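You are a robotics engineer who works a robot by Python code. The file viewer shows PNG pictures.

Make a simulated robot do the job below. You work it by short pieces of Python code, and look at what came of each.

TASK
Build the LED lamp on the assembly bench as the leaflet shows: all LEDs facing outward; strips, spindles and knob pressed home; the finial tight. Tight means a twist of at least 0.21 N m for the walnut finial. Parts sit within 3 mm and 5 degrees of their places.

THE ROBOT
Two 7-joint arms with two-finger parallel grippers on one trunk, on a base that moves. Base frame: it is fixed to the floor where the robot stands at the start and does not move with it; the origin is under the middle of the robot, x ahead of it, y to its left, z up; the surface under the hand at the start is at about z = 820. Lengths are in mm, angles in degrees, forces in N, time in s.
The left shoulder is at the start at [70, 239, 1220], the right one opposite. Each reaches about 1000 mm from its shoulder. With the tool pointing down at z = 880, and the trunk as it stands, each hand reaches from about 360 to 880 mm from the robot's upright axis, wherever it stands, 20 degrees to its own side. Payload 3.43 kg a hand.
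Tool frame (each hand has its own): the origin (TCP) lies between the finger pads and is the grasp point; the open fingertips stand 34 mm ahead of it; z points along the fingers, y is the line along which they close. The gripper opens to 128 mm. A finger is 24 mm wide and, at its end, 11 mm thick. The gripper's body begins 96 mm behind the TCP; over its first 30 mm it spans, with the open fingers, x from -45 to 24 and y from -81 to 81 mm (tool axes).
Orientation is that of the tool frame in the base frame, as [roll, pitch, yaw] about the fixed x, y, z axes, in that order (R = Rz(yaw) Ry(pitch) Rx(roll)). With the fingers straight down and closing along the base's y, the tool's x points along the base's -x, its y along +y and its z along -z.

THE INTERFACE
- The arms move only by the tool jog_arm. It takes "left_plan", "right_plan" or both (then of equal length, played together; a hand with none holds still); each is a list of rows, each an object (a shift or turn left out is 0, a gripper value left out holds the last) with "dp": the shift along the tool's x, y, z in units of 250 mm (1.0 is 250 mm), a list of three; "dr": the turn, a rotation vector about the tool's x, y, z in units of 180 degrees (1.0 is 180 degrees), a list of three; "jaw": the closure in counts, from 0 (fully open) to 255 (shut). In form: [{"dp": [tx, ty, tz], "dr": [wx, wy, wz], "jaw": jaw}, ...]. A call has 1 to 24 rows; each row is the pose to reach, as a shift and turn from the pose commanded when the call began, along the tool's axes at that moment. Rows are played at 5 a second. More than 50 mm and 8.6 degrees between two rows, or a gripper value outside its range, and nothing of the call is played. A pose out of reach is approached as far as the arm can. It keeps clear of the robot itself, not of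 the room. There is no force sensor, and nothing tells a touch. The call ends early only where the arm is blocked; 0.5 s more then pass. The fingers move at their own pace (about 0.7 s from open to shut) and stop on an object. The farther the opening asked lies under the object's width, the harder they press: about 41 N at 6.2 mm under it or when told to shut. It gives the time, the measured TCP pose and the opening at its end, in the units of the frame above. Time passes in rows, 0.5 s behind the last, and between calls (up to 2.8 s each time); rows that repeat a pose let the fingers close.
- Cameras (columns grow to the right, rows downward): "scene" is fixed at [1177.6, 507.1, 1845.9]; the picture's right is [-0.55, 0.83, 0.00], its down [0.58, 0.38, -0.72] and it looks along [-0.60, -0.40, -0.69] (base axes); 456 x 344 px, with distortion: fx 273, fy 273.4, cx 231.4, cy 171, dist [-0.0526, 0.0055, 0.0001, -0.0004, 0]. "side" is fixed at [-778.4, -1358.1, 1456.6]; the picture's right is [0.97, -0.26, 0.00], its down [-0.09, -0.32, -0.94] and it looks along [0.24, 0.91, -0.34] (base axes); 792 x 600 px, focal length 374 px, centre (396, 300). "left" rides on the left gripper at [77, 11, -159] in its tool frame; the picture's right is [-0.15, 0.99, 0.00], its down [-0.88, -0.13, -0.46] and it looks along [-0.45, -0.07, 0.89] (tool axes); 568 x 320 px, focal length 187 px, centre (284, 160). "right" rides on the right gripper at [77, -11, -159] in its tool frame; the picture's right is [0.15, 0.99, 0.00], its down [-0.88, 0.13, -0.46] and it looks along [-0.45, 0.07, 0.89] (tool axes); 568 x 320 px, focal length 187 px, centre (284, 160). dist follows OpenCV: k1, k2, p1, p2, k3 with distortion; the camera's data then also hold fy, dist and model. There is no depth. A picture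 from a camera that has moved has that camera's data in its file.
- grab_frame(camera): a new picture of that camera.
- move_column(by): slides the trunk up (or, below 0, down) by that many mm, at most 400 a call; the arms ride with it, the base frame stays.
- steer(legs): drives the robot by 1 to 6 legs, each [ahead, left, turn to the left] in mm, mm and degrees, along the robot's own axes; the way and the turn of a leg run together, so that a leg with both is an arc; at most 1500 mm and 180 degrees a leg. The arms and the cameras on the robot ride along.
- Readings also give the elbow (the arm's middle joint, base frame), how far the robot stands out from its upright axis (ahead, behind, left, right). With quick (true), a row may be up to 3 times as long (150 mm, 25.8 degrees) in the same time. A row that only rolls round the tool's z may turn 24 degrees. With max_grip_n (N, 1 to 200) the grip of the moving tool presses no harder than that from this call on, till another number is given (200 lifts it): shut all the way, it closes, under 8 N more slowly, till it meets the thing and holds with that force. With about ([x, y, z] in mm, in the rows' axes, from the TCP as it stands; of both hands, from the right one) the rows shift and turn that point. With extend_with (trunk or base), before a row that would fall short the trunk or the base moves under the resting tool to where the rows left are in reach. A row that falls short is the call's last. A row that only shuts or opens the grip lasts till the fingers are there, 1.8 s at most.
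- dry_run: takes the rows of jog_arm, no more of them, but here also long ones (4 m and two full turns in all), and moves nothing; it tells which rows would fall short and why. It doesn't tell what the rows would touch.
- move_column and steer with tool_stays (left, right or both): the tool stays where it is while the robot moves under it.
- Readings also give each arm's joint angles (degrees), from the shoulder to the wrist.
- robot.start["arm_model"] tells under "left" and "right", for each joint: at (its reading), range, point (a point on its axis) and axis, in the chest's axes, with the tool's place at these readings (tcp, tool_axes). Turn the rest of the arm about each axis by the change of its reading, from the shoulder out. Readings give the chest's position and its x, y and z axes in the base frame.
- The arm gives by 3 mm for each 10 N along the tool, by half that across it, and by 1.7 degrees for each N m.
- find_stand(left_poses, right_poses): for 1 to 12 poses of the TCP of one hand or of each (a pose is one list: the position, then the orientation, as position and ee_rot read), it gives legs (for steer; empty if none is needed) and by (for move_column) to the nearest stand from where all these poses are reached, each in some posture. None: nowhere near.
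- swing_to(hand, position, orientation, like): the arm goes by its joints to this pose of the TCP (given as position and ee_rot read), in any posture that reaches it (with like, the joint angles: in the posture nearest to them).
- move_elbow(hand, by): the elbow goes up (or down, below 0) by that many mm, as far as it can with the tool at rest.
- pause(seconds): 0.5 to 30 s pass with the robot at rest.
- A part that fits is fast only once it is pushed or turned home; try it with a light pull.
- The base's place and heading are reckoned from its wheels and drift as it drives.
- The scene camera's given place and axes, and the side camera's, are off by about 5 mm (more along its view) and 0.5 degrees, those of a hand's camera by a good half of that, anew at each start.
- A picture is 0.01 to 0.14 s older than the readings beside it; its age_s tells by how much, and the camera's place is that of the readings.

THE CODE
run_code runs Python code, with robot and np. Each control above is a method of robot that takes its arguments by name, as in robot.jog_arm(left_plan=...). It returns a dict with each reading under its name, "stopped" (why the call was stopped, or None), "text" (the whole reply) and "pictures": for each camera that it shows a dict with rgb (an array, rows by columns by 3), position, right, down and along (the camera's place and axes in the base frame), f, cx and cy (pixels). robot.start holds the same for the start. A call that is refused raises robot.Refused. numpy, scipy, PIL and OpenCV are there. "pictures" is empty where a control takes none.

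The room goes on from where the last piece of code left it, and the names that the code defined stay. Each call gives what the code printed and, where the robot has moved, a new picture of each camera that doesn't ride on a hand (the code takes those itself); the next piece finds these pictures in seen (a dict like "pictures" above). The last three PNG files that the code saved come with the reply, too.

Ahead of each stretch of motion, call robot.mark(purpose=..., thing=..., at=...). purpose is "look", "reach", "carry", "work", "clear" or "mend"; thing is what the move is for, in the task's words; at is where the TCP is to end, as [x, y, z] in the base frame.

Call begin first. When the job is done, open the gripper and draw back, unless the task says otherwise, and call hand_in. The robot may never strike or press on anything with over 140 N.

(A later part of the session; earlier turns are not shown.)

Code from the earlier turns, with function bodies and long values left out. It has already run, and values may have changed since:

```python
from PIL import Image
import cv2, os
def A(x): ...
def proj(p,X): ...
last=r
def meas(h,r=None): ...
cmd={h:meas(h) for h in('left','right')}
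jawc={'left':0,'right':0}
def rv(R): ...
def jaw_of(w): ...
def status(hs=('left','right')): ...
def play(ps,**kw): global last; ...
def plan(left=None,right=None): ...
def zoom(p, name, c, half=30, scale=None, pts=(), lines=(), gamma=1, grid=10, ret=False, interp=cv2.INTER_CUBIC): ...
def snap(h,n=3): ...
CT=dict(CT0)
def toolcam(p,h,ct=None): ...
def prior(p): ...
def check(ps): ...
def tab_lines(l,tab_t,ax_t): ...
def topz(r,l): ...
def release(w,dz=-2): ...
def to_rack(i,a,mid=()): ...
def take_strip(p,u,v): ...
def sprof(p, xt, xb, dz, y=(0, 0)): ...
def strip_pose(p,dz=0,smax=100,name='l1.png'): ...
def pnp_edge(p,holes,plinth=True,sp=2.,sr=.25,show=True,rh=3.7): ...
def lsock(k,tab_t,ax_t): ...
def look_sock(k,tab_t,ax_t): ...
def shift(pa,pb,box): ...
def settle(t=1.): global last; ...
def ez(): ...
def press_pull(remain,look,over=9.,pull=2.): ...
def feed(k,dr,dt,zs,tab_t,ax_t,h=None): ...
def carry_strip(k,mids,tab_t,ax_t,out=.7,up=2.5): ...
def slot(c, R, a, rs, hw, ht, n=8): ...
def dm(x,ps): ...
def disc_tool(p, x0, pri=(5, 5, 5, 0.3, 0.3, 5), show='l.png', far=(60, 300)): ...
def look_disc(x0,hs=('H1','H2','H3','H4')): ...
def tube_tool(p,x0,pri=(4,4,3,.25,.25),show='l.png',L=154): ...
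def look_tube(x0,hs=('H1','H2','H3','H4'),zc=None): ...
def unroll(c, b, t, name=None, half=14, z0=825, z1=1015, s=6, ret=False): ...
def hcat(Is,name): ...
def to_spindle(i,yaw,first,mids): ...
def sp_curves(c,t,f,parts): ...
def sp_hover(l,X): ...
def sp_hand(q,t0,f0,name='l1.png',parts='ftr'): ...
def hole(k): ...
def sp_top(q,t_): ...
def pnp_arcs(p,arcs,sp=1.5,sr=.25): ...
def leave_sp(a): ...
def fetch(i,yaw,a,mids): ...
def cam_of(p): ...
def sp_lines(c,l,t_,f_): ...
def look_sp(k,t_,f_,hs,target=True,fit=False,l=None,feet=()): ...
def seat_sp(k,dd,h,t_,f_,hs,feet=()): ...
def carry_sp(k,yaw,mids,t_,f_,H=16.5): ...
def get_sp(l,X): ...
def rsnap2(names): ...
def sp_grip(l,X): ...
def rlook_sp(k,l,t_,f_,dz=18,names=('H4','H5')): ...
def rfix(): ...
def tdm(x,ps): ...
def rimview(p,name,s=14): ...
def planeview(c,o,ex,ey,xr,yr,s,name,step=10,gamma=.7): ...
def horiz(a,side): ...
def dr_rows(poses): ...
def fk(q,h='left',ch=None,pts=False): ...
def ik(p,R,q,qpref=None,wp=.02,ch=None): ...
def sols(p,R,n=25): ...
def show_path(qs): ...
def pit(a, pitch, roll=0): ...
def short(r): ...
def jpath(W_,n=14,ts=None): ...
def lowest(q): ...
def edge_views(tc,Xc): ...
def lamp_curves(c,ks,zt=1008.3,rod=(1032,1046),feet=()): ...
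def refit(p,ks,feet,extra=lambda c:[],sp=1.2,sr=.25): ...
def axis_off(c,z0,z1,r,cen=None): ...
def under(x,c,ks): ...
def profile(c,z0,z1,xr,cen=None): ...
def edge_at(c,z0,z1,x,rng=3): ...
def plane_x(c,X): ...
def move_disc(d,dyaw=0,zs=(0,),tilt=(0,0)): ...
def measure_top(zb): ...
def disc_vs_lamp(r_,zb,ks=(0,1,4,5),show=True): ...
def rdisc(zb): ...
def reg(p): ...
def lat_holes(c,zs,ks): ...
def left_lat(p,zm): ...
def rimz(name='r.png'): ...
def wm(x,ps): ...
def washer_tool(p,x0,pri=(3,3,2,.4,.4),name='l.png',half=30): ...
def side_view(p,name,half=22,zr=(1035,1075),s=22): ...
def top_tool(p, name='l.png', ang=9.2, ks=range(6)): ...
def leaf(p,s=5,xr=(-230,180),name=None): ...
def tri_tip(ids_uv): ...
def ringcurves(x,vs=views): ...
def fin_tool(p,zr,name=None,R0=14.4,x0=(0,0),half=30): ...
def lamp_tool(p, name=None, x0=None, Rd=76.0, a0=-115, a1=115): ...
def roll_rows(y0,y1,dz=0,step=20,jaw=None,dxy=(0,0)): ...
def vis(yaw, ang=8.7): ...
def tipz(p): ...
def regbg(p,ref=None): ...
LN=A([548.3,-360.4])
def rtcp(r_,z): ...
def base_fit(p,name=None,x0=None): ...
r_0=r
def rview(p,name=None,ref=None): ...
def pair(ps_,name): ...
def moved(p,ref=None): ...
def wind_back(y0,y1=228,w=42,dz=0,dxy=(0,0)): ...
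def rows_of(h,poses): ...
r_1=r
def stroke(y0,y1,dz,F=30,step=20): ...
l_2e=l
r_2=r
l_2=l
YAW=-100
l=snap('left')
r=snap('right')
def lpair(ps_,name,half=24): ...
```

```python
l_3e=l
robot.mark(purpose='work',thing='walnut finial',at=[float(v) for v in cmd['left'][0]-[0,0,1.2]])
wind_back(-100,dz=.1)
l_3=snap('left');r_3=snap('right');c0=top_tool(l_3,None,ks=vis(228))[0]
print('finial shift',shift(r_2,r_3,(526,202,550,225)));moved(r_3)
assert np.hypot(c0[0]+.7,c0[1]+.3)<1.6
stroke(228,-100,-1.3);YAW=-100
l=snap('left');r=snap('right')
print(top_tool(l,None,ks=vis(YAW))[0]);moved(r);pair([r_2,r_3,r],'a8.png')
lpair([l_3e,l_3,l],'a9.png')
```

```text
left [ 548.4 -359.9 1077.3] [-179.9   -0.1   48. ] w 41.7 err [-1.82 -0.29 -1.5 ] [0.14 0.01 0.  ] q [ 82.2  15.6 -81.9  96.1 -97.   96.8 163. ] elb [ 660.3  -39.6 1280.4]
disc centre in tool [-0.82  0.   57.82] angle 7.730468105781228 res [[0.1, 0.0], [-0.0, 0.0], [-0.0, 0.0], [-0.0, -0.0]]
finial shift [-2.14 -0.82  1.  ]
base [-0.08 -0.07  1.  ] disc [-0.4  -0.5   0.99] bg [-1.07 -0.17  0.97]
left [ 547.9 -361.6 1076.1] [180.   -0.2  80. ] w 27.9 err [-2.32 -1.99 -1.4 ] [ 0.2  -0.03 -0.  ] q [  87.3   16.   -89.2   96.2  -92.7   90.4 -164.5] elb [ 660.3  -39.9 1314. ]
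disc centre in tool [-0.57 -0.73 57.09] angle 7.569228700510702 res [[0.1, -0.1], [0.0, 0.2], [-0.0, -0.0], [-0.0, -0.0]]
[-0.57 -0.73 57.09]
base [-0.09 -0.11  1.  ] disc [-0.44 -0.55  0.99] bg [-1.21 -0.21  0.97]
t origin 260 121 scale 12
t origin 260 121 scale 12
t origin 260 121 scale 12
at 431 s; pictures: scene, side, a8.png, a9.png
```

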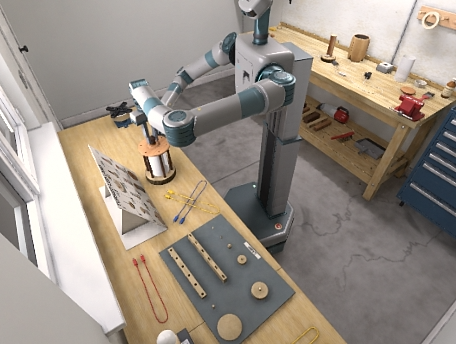

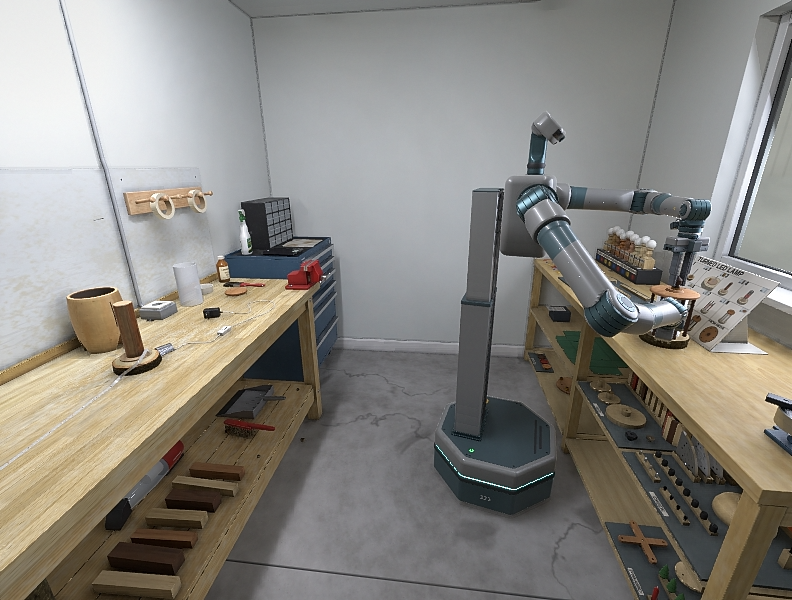

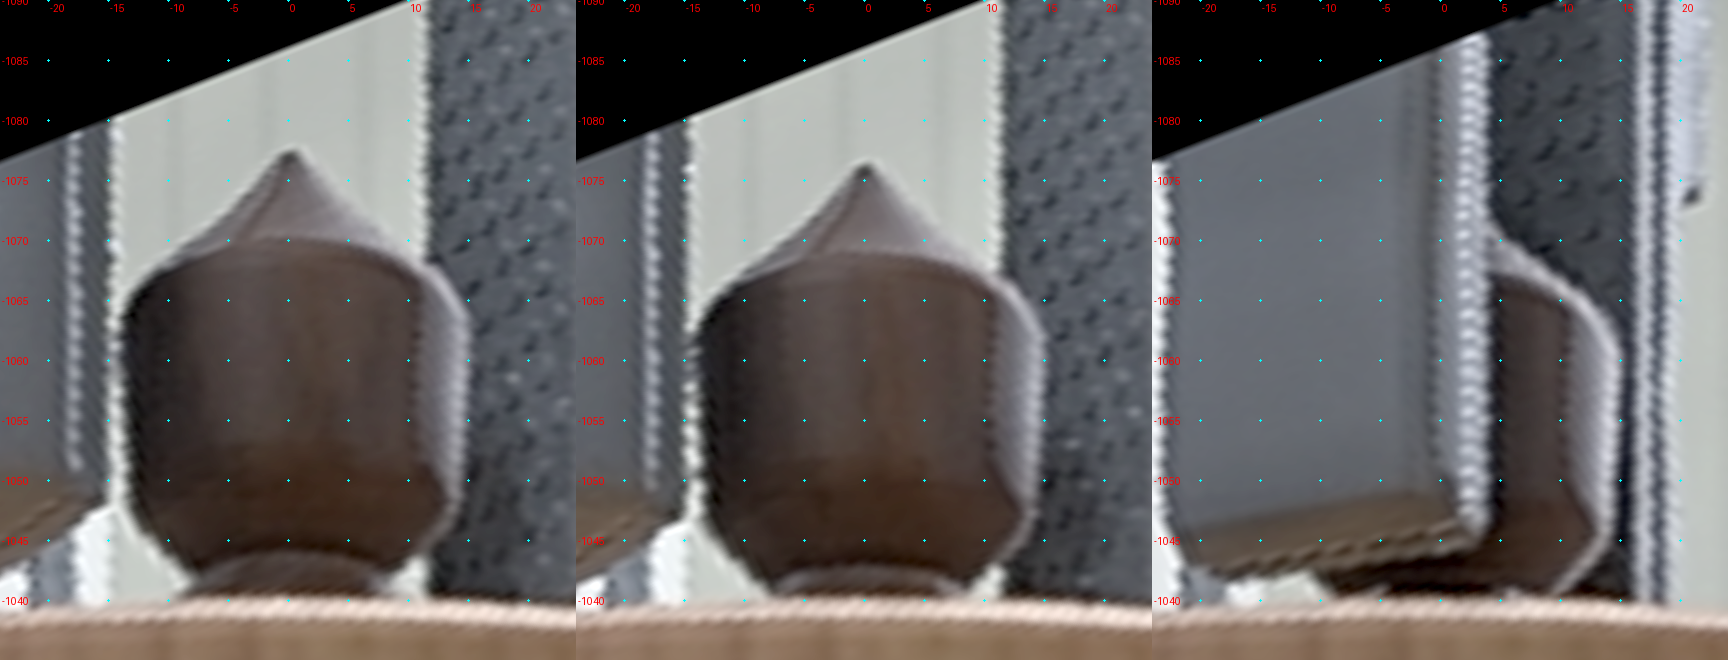

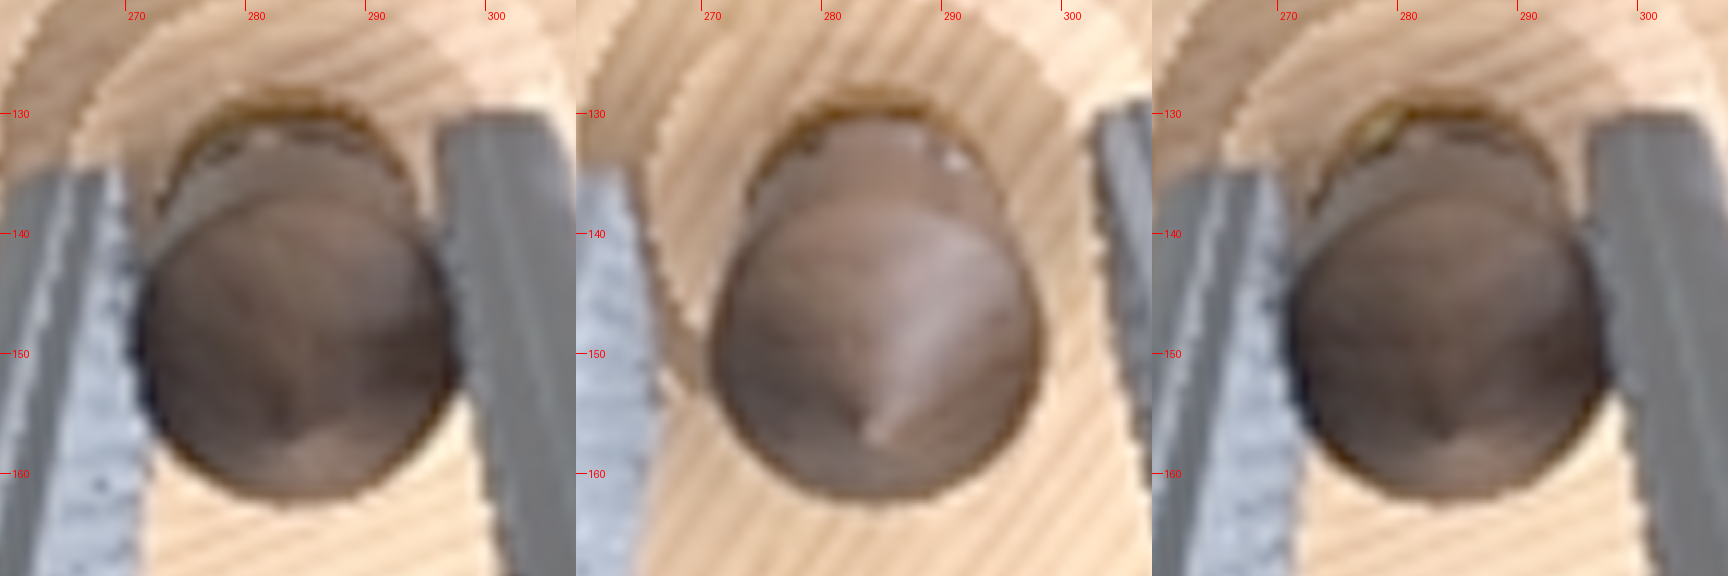

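```python
l_4e=l
robot.mark(purpose='work',thing='walnut finial',at=[float(v) for v in cmd['left'][0]-[0,0,.8]])
wind_back(-100,dz=.1)
l_4=snap('left');r_4=snap('right');c0=top_tool(l_4,None,ks=vis(228))[0]
print('finial shift',shift(r_3,r_4,(524,201,548,224)));moved(r_4)
assert np.hypot(c0[0]+.7,c0[1]+.3)<1.6
def lag():
    return np.degrees(rv(meas('left')[1]@cmd['left'][1].T))[2], last['left_joint angles'][6]
def turn_on(ys,F,first=True):
    global YAW
    out=[]
    for y1 in ys:
        rows=([(cmd['left'][0],cmd['left'][1],255)] if first else [])+roll_rows(YAW,y1,dz=-1.25*(YAW-y1)/360,step=18,jaw=255);first=False
        ps={'left':rows};check(ps);play(ps,max_grip_n=F);YAW=y1
        l=snap('left');r=snap('right');out.append((l,r));a=top_tool(l,None,ks=vis(YAW))[2];print('yaw',YAW,'lag',lag());moved(r)
        if lag()[0]>.45 or a<5.5: break
    return out
YAW=228
o5=turn_on([118,8,-100],20)
l,r=o5[-1]
pair([r_4]+[q[1] for q in o5][-2:],'b1.png');lpair([l_4]+[q[0] for q in o5][-2:],'b2.png')
```

```text
left [ 547.9 -361.2 1076. ] [-179.7    0.1   48.2] w 41.9 err [-2.32 -1.59 -1.6 ] [0.13 0.29 0.2 ] q [ 81.6  15.6 -81.2  96.1 -97.2  97.2 162.7] elb [ 658.7  -39.8 1275.4]
disc centre in tool [-1.44  0.22 56.74] angle 7.90140036232967 res [[0.1, 0.1], [-0.1, 0.0], [0.0, -0.1], [0.0, -0.1]]
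finial shift [-2.25 -0.75  0.99]
base [-0.07 -0.1   1.  ] disc [-0.44 -0.49  0.99] bg [-1.11 -0.18  0.97]
left [ 549.2 -362.5 1074.2] [-179.8    0.   -61.7] w 28.5 err [-1.02 -2.89 -3.02] [ 0.09 -0.18  0.3 ] q [ 84.5  15.9 -85.7  96.2 -95.2  93.4  53.5] elb [ 662.2  -40.5 1296.8]
disc centre in tool [-1.36  0.24 56.12] angle 7.302170235182587 res [[-0.0, -0.0], [0.1, -0.0], [-0.1, 0.1], [0.0, -0.0]]
yaw 118 lag (np.float64(0.2999996953822249), 53.5)
base [-0.08 -0.14  0.99] disc [-0.66 -0.67  0.99] bg [-1.75  0.53  0.96]
left [ 548.9 -360.9 1075.1] [ 179.9    0.3 -171.6] w 28.5 err [-1.32 -1.29 -1.74] [ 0.14 -0.28  0.4 ] q [ 86.3  15.9 -88.2  96.2 -93.8  91.4 -56.1] elb [ 659.6  -36.3 1308.3]
disc centre in tool [ 0.73  0.24 55.62] angle 7.2475875523566184 res [[-0.0, -0.0], [0.1, 0.0], [-0.0, 0.0]]
yaw 8 lag (np.float64(0.40026078399517817), -56.1)
base [-0.09 -0.11  1.  ] disc [-0.52 -0.52  0.99] bg [-1.23  0.24  0.97]
left [ 548.9 -361.2 1074.8] [-180.    -0.4   80.1] w 28.6 err [-1.32 -1.59 -1.66] [ 0.39 -0.07  0.1 ] q [  87.3   15.8  -89.7   95.9  -92.6   90.1 -164.5] elb [ 657.5  -42.5 1315.7]
disc centre in tool [ 0.15 -0.68 55.58] angle 7.291141411702722 res [[-0.0, 0.0], [0.0, 0.0], [-0.1, -0.1], [0.1, 0.0]]
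yaw -100 lag (np.float64(0.09999959384305349), -164.5)
base [-0.07 -0.1   1.  ] disc [-0.54 -0.59  0.99] bg [-1.15 -0.08  0.98]
t origin 260 121 scale 12
t origin 260 121 scale 12
t origin 260 121 scale 12
at 442 s; pictures: scene, side, b1.png, b2.png
```

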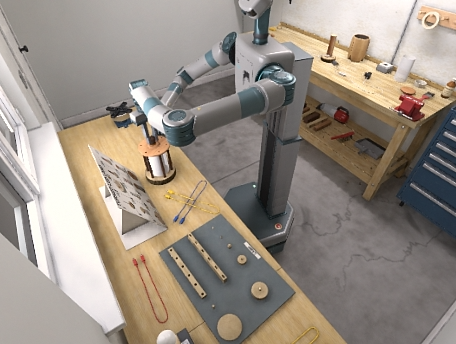

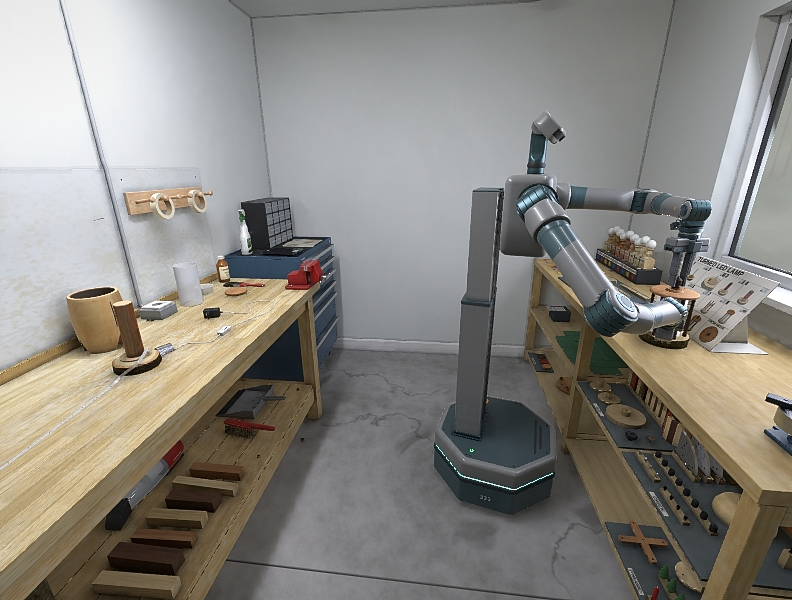

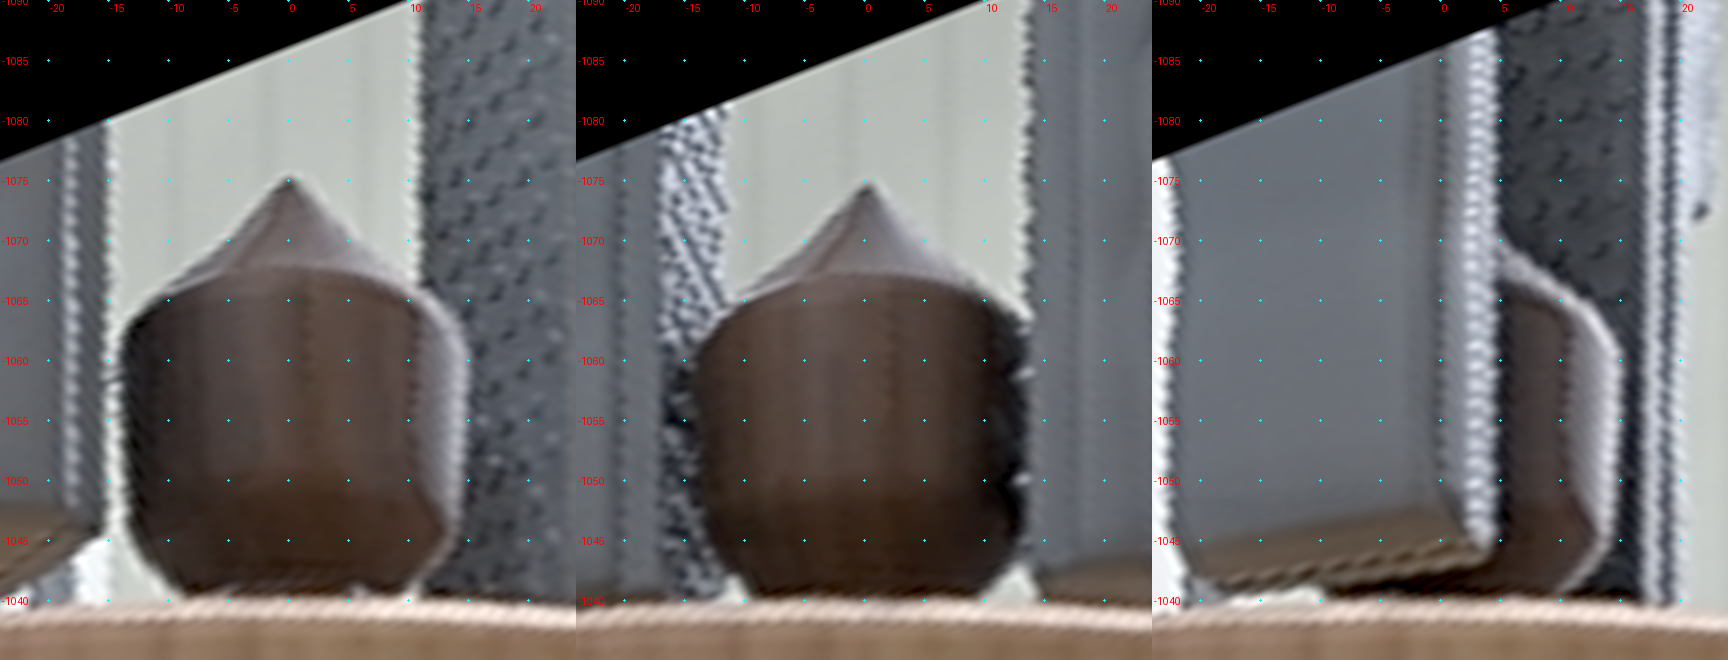

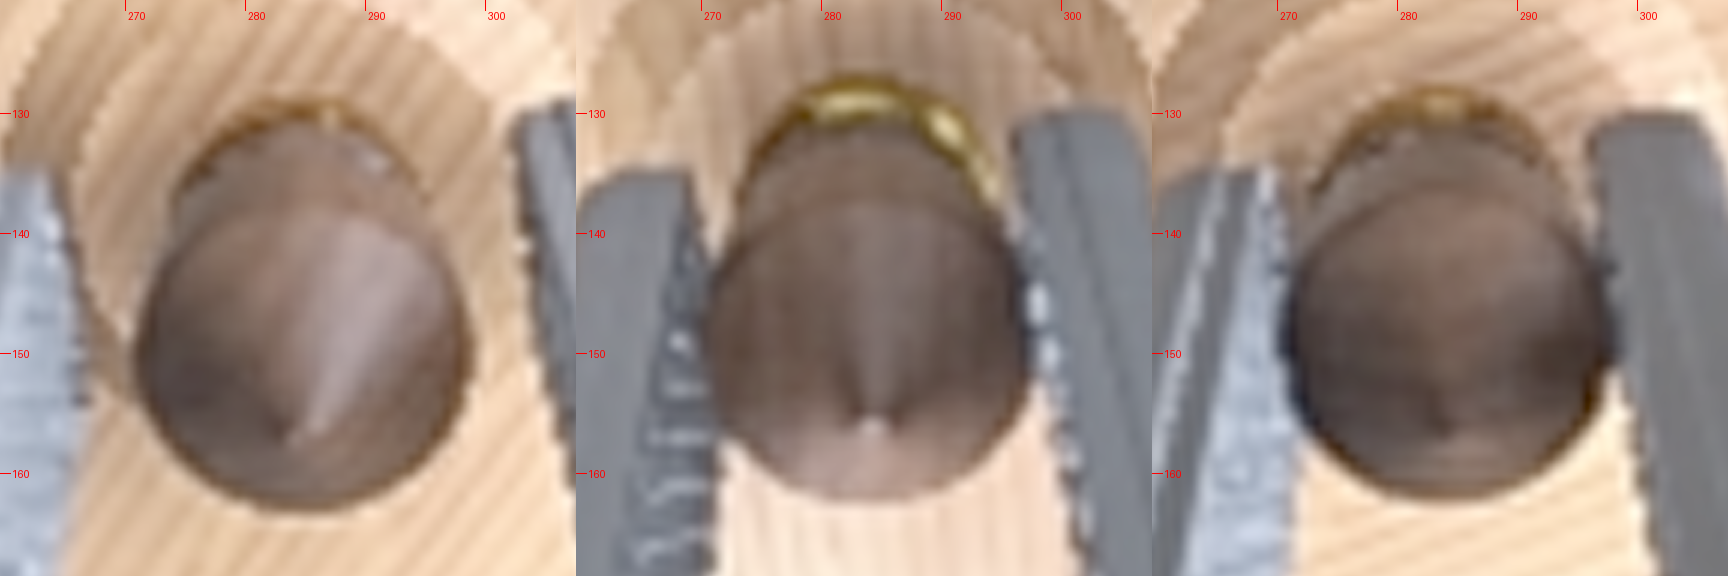

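```python
def disc_angle(p,yaw,n=None):
    # angle of the disc's holes as seen from the commanded yaw: falls when the wrist lags a clockwise turn
    q=dict(p);P,R=prior(p);tc=toolcam(p,'left',CT)
    import io,contextlib
    with contextlib.redirect_stdout(io.StringIO()): a=top_tool(p,None,ks=vis(yaw))[2]
    return a-np.degrees(rv(R@p['cmd'][1].T))[2]
print('free-running ends',[round(disc_angle(q,-100),2) for q in (l_2e,l_3e,l_4e)],'seated',round(disc_angle(l,-100),2))
lg=l
release(42,dz=0);lo=snap('left');print('gripped',disc_angle(lg,-100),'open',disc_angle(lo,-100),lag())
ps={'left':roll_rows(-100,48,step=23)};check(ps);play(ps);YAW=48
l_5=snap('left');r_5=snap('right');print(top_tool(l_5,None,ks=vis(48))[0],disc_angle(l_5,48),lag());moved(r_5)
print('finial shift',shift(r_4,r_5,(522,200,546,223)))
pair([r_4,o5[1][1],r_5],'b3.png')
```

```text
free-running ends [np.float64(7.39), np.float64(7.4), np.float64(7.54)] seated 7.18
left [ 548.8 -360.4 1075.2] [-179.9   -0.5   80.3] w 41.9 err [-1.42 -0.79 -1.26] [0.51 0.01 0.3 ] q [  87.3   15.9  -89.7   96.   -92.6   90.1 -164.4] elb [ 658.8  -38.6 1314.9]
gripped 7.183405379305169 open 7.16324172380911 (np.float64(0.3004343522972665), -164.4)
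left [ 550.5 -360.1 1071.8] [ 179.8    0.1 -132. ] w 41.9 err [ 0.28 -0.49 -4.66] [0.21 0.08 0.  ] q [ 85.7  16.  -87.4  96.  -93.9  91.9 -17.1] elb [ 658.8  -40.1 1302.5]
disc centre in tool [ 0.92  0.47 54.22] angle 7.816237909278772 res [[-0.1, 0.0], [0.1, -0.1], [-0.0, 0.0], [-0.0, 0.0]]
[ 0.92  0.47 54.22] 7.864406693009829 (np.float64(0.00017453292519284866), -17.1)
base [-0.1  -0.1   0.99] disc [-0.61 -0.64  0.99] bg [-1.22 -0.14  0.97]
finial shift [-1.13 -0.45  0.99]
at 446 s; pictures: scene, side, b3.png
```

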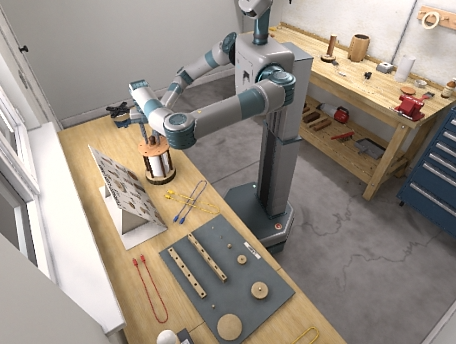

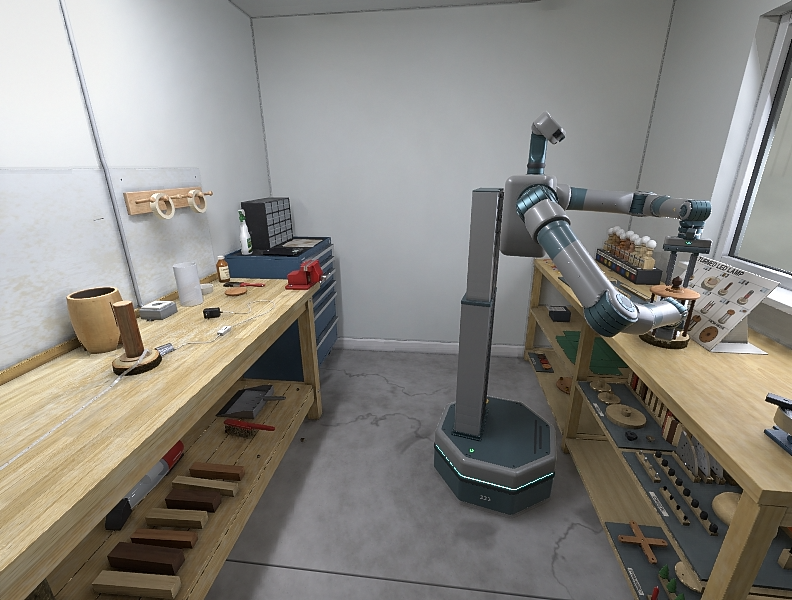

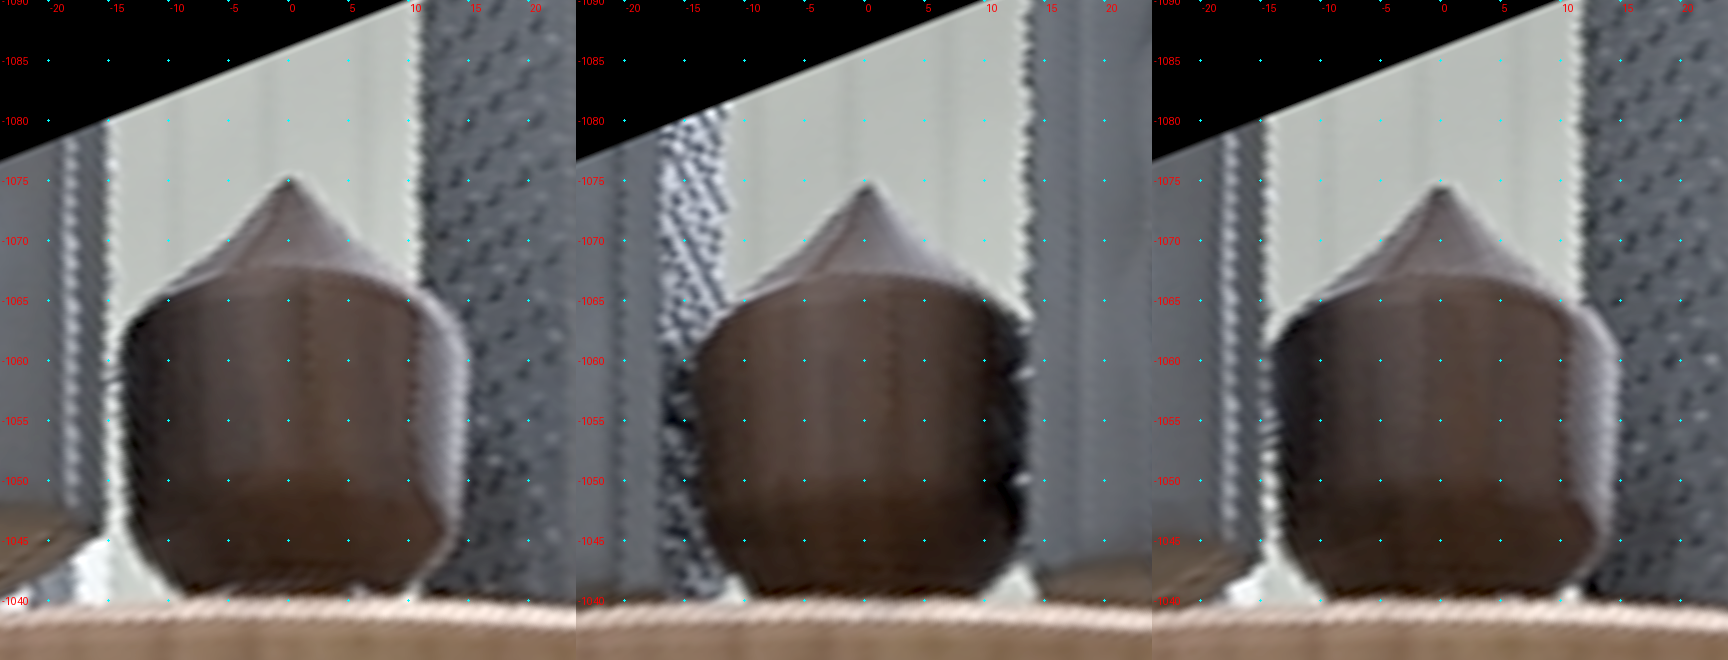

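```python
robot.mark(purpose='work',thing='walnut finial (tighten)',at=[float(v) for v in cmd['left'][0]])
rows=[(cmd['left'][0],cmd['left'][1],255)]+roll_rows(48,-22,dz=0,step=9,jaw=255)
ps={'left':rows};check(ps);play(ps,max_grip_n=200);YAW=-22
l_6=snap('left');r_6=snap('right');print(top_tool(l_6,None,ks=vis(YAW))[0],disc_angle(l_6,YAW),lag());moved(r_6);status(['right'])
pair([r_5,r_6],'b4.png')
def cone_view(p,yaw,zr=None):
    # the finial's cone seen from above in base axes, high-passed to show the grain
    tc=toolcam(p,'left',CT);c0,up,a=top_tool(p,None,ks=vis(yaw));P,R=prior(p)
    s=30;xs=np.arange(-14.5,14.5,1/s);yy,xx=np.meshgrid(-xs,xs,indexing='ij');rr=np.hypot(xx,yy)
    h=np.interp(rr,[0,5,14.4],[57.5,51.5,43.]);X=np.stack([xx,yy,h],-1).reshape(-1,3)@R+c0
    uv=proj(tc,X).reshape(*xx.shape,2).astype(np.float32);g=cv2.remap(np.log(p['rgb'].astype(np.float32)[...,0]+5),uv[...,0],uv[...,1],cv2.INTER_CUBIC)
    g=cv2.GaussianBlur(g,(0,0),8)-cv2.GaussianBlur(g,(0,0),40);g[rr>13]=0
    return Image.fromarray(np.clip(128+g*1500,0,255).astype(np.uint8)).resize((430,430))
ims=[cone_view(q,y) for q,y in ((l_4,228),(o5[0][0],118),(o5[1][0],8),(o5[2][0],-100),(l_5,48),(l_6,-22))]
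W=Image.new('L',(430*3,860))
for k,I in enumerate(ims): W.paste(I,((k%3)*430,(k//3)*430))
W.save('b5.png')
```

```text
left [ 549.2 -362.2 1072.1] [180.    0.  158.5] w 27.8 err [-1.02 -2.59 -4.36] [ 0.  -0.   0.5] q [ 86.6  16.1 -88.6  96.1 -93.4  90.7 -86.3] elb [ 659.3  -37.8 1307.7]
disc centre in tool [ 1.43 -0.08 53.86] angle 7.010594473514686 res [[0.0, -0.0], [-0.0, 0.0], [0.0, -0.0], [0.0, 0.0]]
[ 1.43 -0.08 53.86] 6.6922843232480735 (np.float64(0.5000000000000062), -86.3)
base [-0.1  -0.13  0.99] disc [-0.78 -0.76  0.99] bg [-1.55 -0.14  0.97]
right [ 479.2 -414.6  882.8] [127.2   0.1 127.2] w 0.1 err [0.31 0.1  5.5 ] [ 0.4 -0.7 -0.1] q [  39.1   44.6  -67.6  104.3 -102.1   34.3 -122.2] elb [   6.9 -612.8 1087.3]
disc centre in tool [-1.44  0.22 56.74] angle 7.90140036232967 res [[0.1, 0.1], [-0.1, 0.0], [0.0, -0.1], [0.0, -0.1]]
disc centre in tool [-1.36  0.24 56.12] angle 7.302170235182587 res [[-0.0, -0.0], [0.1, -0.0], [-0.1, 0.1], [0.0, -0.0]]
disc centre in tool [ 0.73  0.24 55.62] angle 7.2475875523566184 res [[-0.0, -0.0], [0.1, 0.0], [-0.0, 0.0]]
disc centre in tool [ 0.15 -0.68 55.58] angle 7.291141411702722 res [[-0.0, 0.0], [0.0, 0.0], [-0.1, -0.1], [0.1, 0.0]]
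disc centre in tool [ 0.92  0.47 54.22] angle 7.816237909278772 res [[-0.1, 0.0], [0.1, -0.1], [-0.0, 0.0], [-0.0, 0.0]]
disc centre in tool [ 1.43 -0.08 53.86] angle 7.010594473514686 res [[0.0, -0.0], [-0.0, 0.0], [0.0, -0.0], [0.0, 0.0]]
at 449 s; pictures: scene, side, b4.png, b5.png
```

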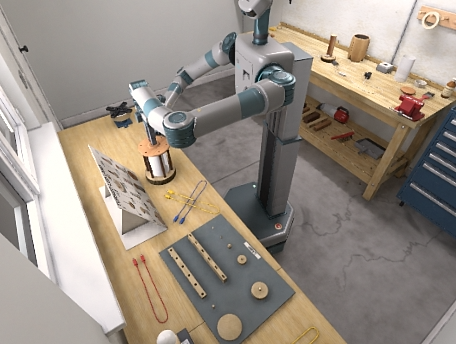

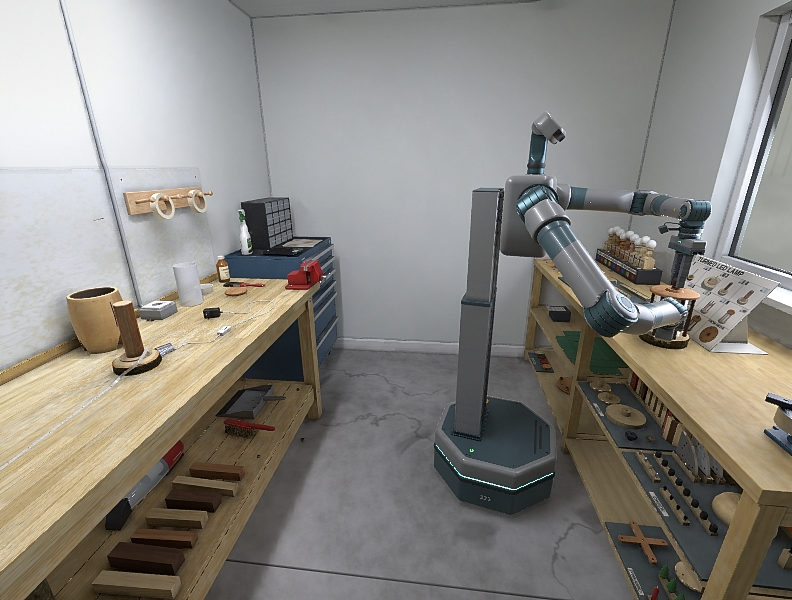

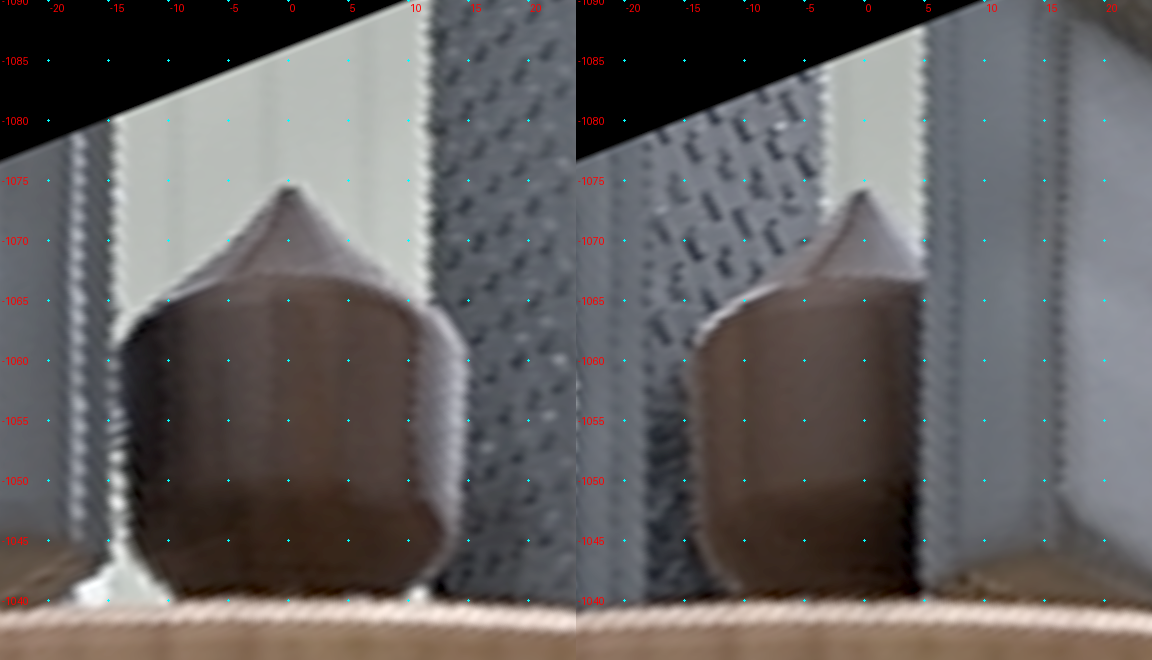

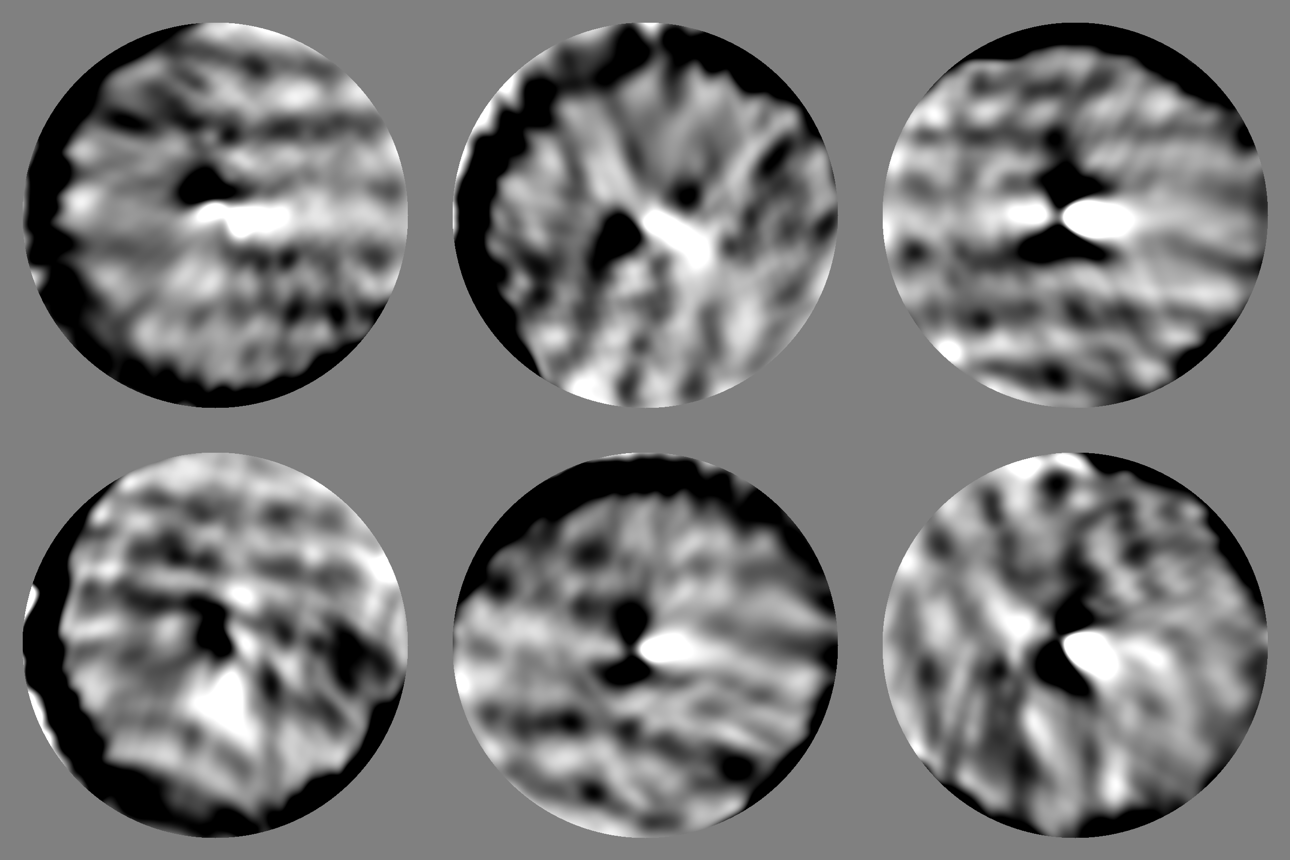

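```python
ps={'left':roll_rows(-22,-67,dz=0,step=8,jaw=255)};check(ps);play(ps);YAW=-67
l_7=snap('left');r_7=snap('right');print(disc_angle(l_7,YAW),lag());moved(r_7);status(['right'])
pair([r_6,r_7],'b6.png')
ims=[cone_view(q,y) for q,y in ((l_5,48),(l_6,-22),(l_7,-67))]
W=Image.new('L',(430*3,430))
for k,I in enumerate(ims): W.paste(I,(k*430,0))
W.save('b7.png');lpair([l_5,l_6,l_7],'b8.png')
```

```text
left [ 548.7 -362.4 1072.5] [-179.9    0.   113.8] w 27.8 err [-1.52 -2.79 -3.96] [-0.04  0.09  0.8 ] q [  87.    16.1  -89.2   96.1  -92.9   90.  -131. ] elb [ 660.   -38.1 1312.3]
6.435026921204844 (np.float64(0.7999997969203799), -131.0)
base [-0.11 -0.15  0.99] disc [-0.79 -0.69  0.99] bg [-1.54 -0.1   0.96]
right [ 479.2 -414.6  882.8] [127.2   0.1 127.2] w 0.1 err [0.31 0.1  5.5 ] [ 0.4 -0.7 -0.1] q [  39.1   44.6  -67.6  104.3 -102.1   34.3 -122.2] elb [   8.4 -611.8 1088.3]
disc centre in tool [ 0.92  0.47 54.22] angle 7.816237909278772 res [[-0.1, 0.0], [0.1, -0.1], [-0.0, 0.0], [-0.0, 0.0]]
disc centre in tool [ 1.43 -0.08 53.86] angle 7.010594473514686 res [[0.0, -0.0], [-0.0, 0.0], [0.0, -0.0], [0.0, 0.0]]
disc centre in tool [ 0.94 -0.44 54.25] angle 6.957814170977495 res [[-0.0, -0.1], [0.0, 0.1], [0.0, -0.1], [-0.0, 0.1]]
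t origin 260 121 scale 12
t origin 260 121 scale 12
t origin 260 121 scale 12
at 451 s; pictures: scene, side, b6.png, b7.png, b8.png
```

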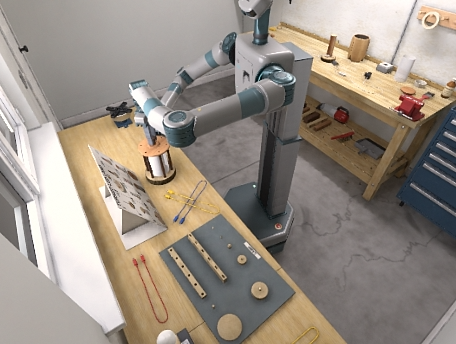

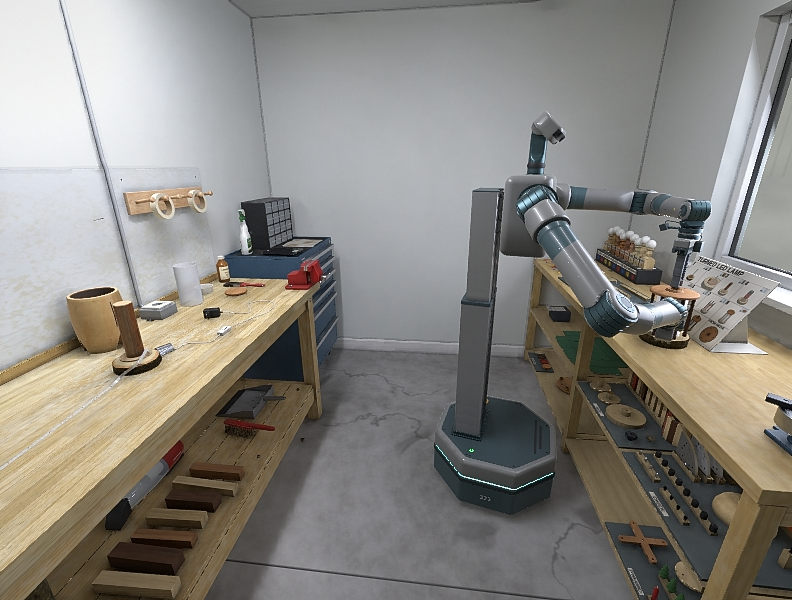

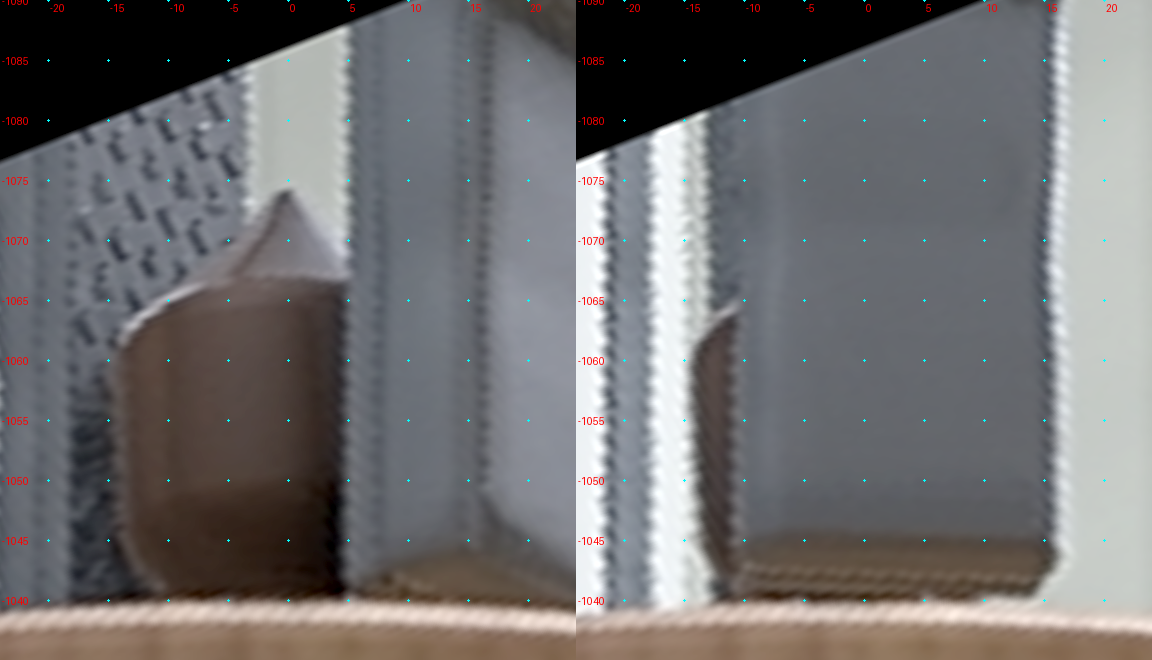

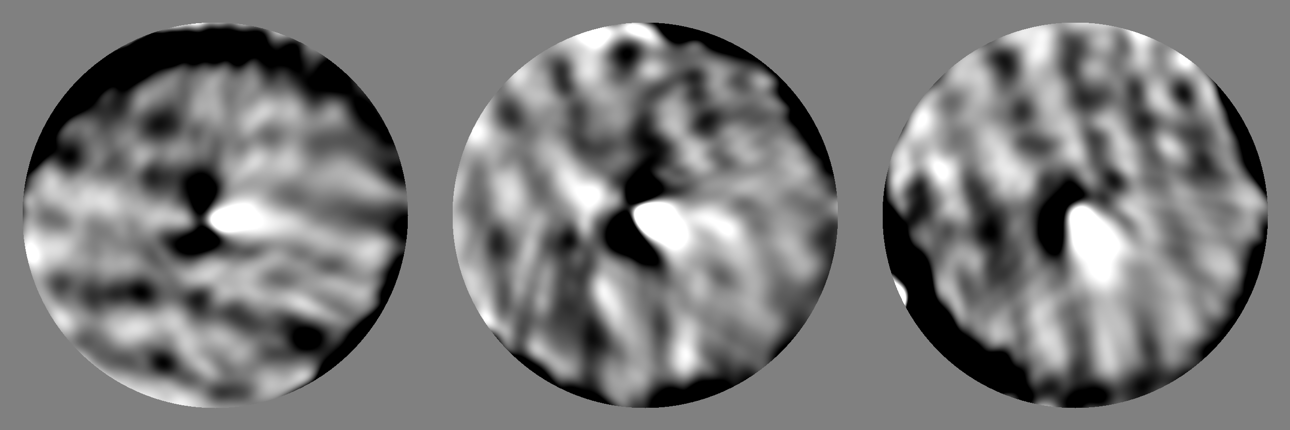

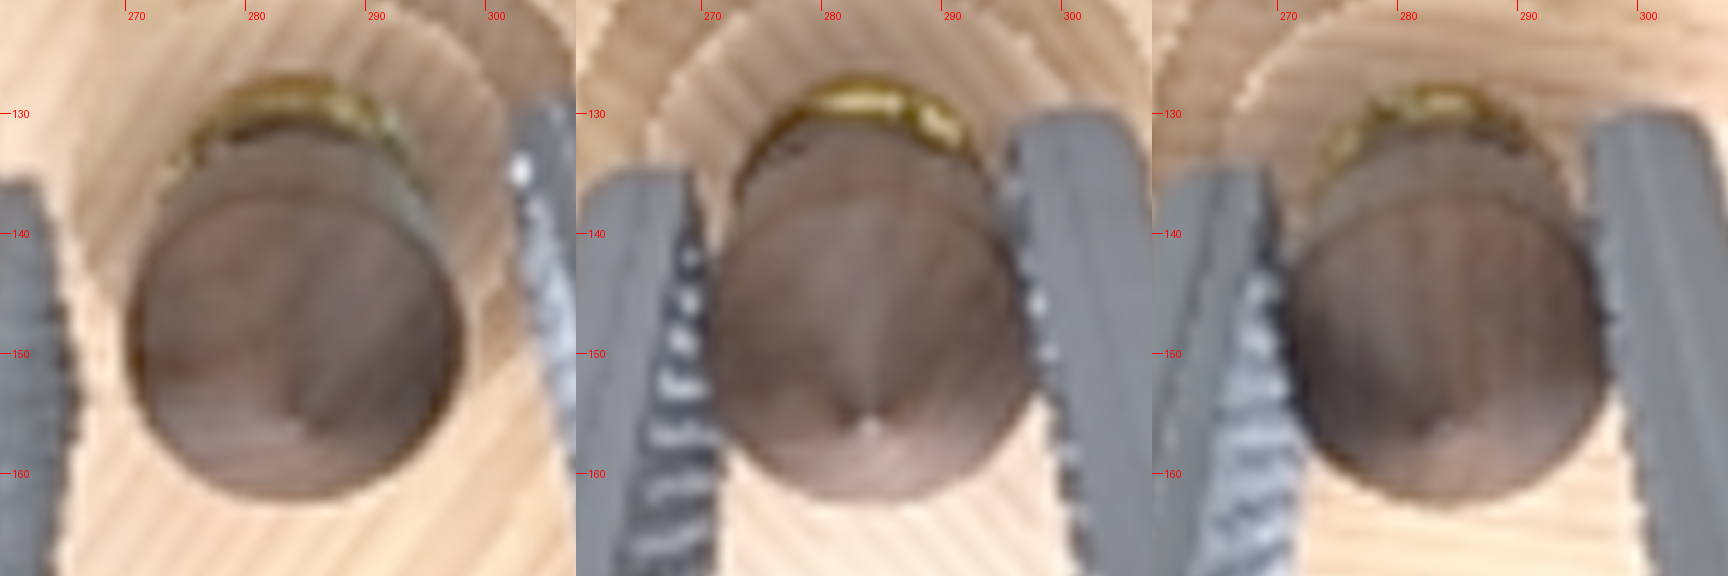

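```python
pl,Rl=cmd['left'];pr,Rr=cmd['right']
endL=A([515.,-280,1190]);endR=rtcp(165,925)
j0=jawc['left'];jawc['left']=jaw_of(52)
ps=plan(left=[dict(p=pl+[0,0,66],R=Rl,v=26,b=14),dict(p=endL,R=Rl,w=90,v=36)],
        right=[dict(p=pr+[0,0,14],R=Rr,v=9,b=6),dict(p=rtcp(108,888),R=Rr,v=24,b=20),dict(p=endR,R=Rr,w=70,v=32)])
jawc['left']=j0
for (p,R,j),(q,Q,k) in zip(ps['left'],ps['right']):
    X=q+Q@[0,-11-(255-k)/255*64,34];print((p-pl).round(),'right low tip r,z',np.linalg.norm(X[:2]-LN).round(),X[2].round())
check(ps)
robot.mark(purpose='clear',thing='walnut finial and lamp base',at=[float(v) for v in endL])
release(52,dz=0);lo=snap('left');print('after release',disc_angle(lo,YAW),lag())
play(ps)
l=snap('left');r=snap('right')
Image.fromarray(l['rgb']).resize((1136,640),Image.BICUBIC).save('c1.png')
Image.fromarray(r['rgb']).resize((1136,640),Image.BICUBIC).save('c2.png')
```

```text
[ 0.  0. 13.] right low tip r,z 68.0 853.0
[ 0.  0. 36.] right low tip r,z 70.0 863.0
[-0.  1. 59.] right low tip r,z 87.0 875.0
[-9. 20. 78.] right low tip r,z 108.0 886.0
[-20.  45.  93.] right low tip r,z 138.0 892.0
[-31.  70. 108.] right low tip r,z 171.0 896.0
[-35.  80. 114.] right low tip r,z 185.0 897.0
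left [ 549.7 -361.6 1073.1] [180.   -0.1 113. ] w 52.5 err [-0.52 -1.99 -3.36] [0.09 0.04 0.  ] q [  87.1   16.1  -89.2   96.   -92.8   90.3 -131.9] elb [ 663.9  -37.6 1316.4]
after release 7.069691709891603 (np.float64(1.2641832858445628e-16), -131.9)
left [ 515.9 -282.5 1188.2] [-179.9   -0.2  113.1] w 89.6 err [ 0.9 -2.5 -1.8] [0.14 0.17 0.1 ] q [  96.    23.2  -82.9  112.2  -81.2   96.6 -122. ] elb [ 678.2   12.5 1381.7]
right [ 401.8 -473.   955. ] [127.9   0.  127.4] w 70.1 err [-1.52 -0.73  0.7 ] [ 0.06 -0.08  0.1 ] q [  39.7   59.3  -63.2  114.4  -90.3   36.9 -127.5] elb [ -78.4 -643.8 1159.1]
at 454 s; pictures: scene, side, c1.png, c2.png
```

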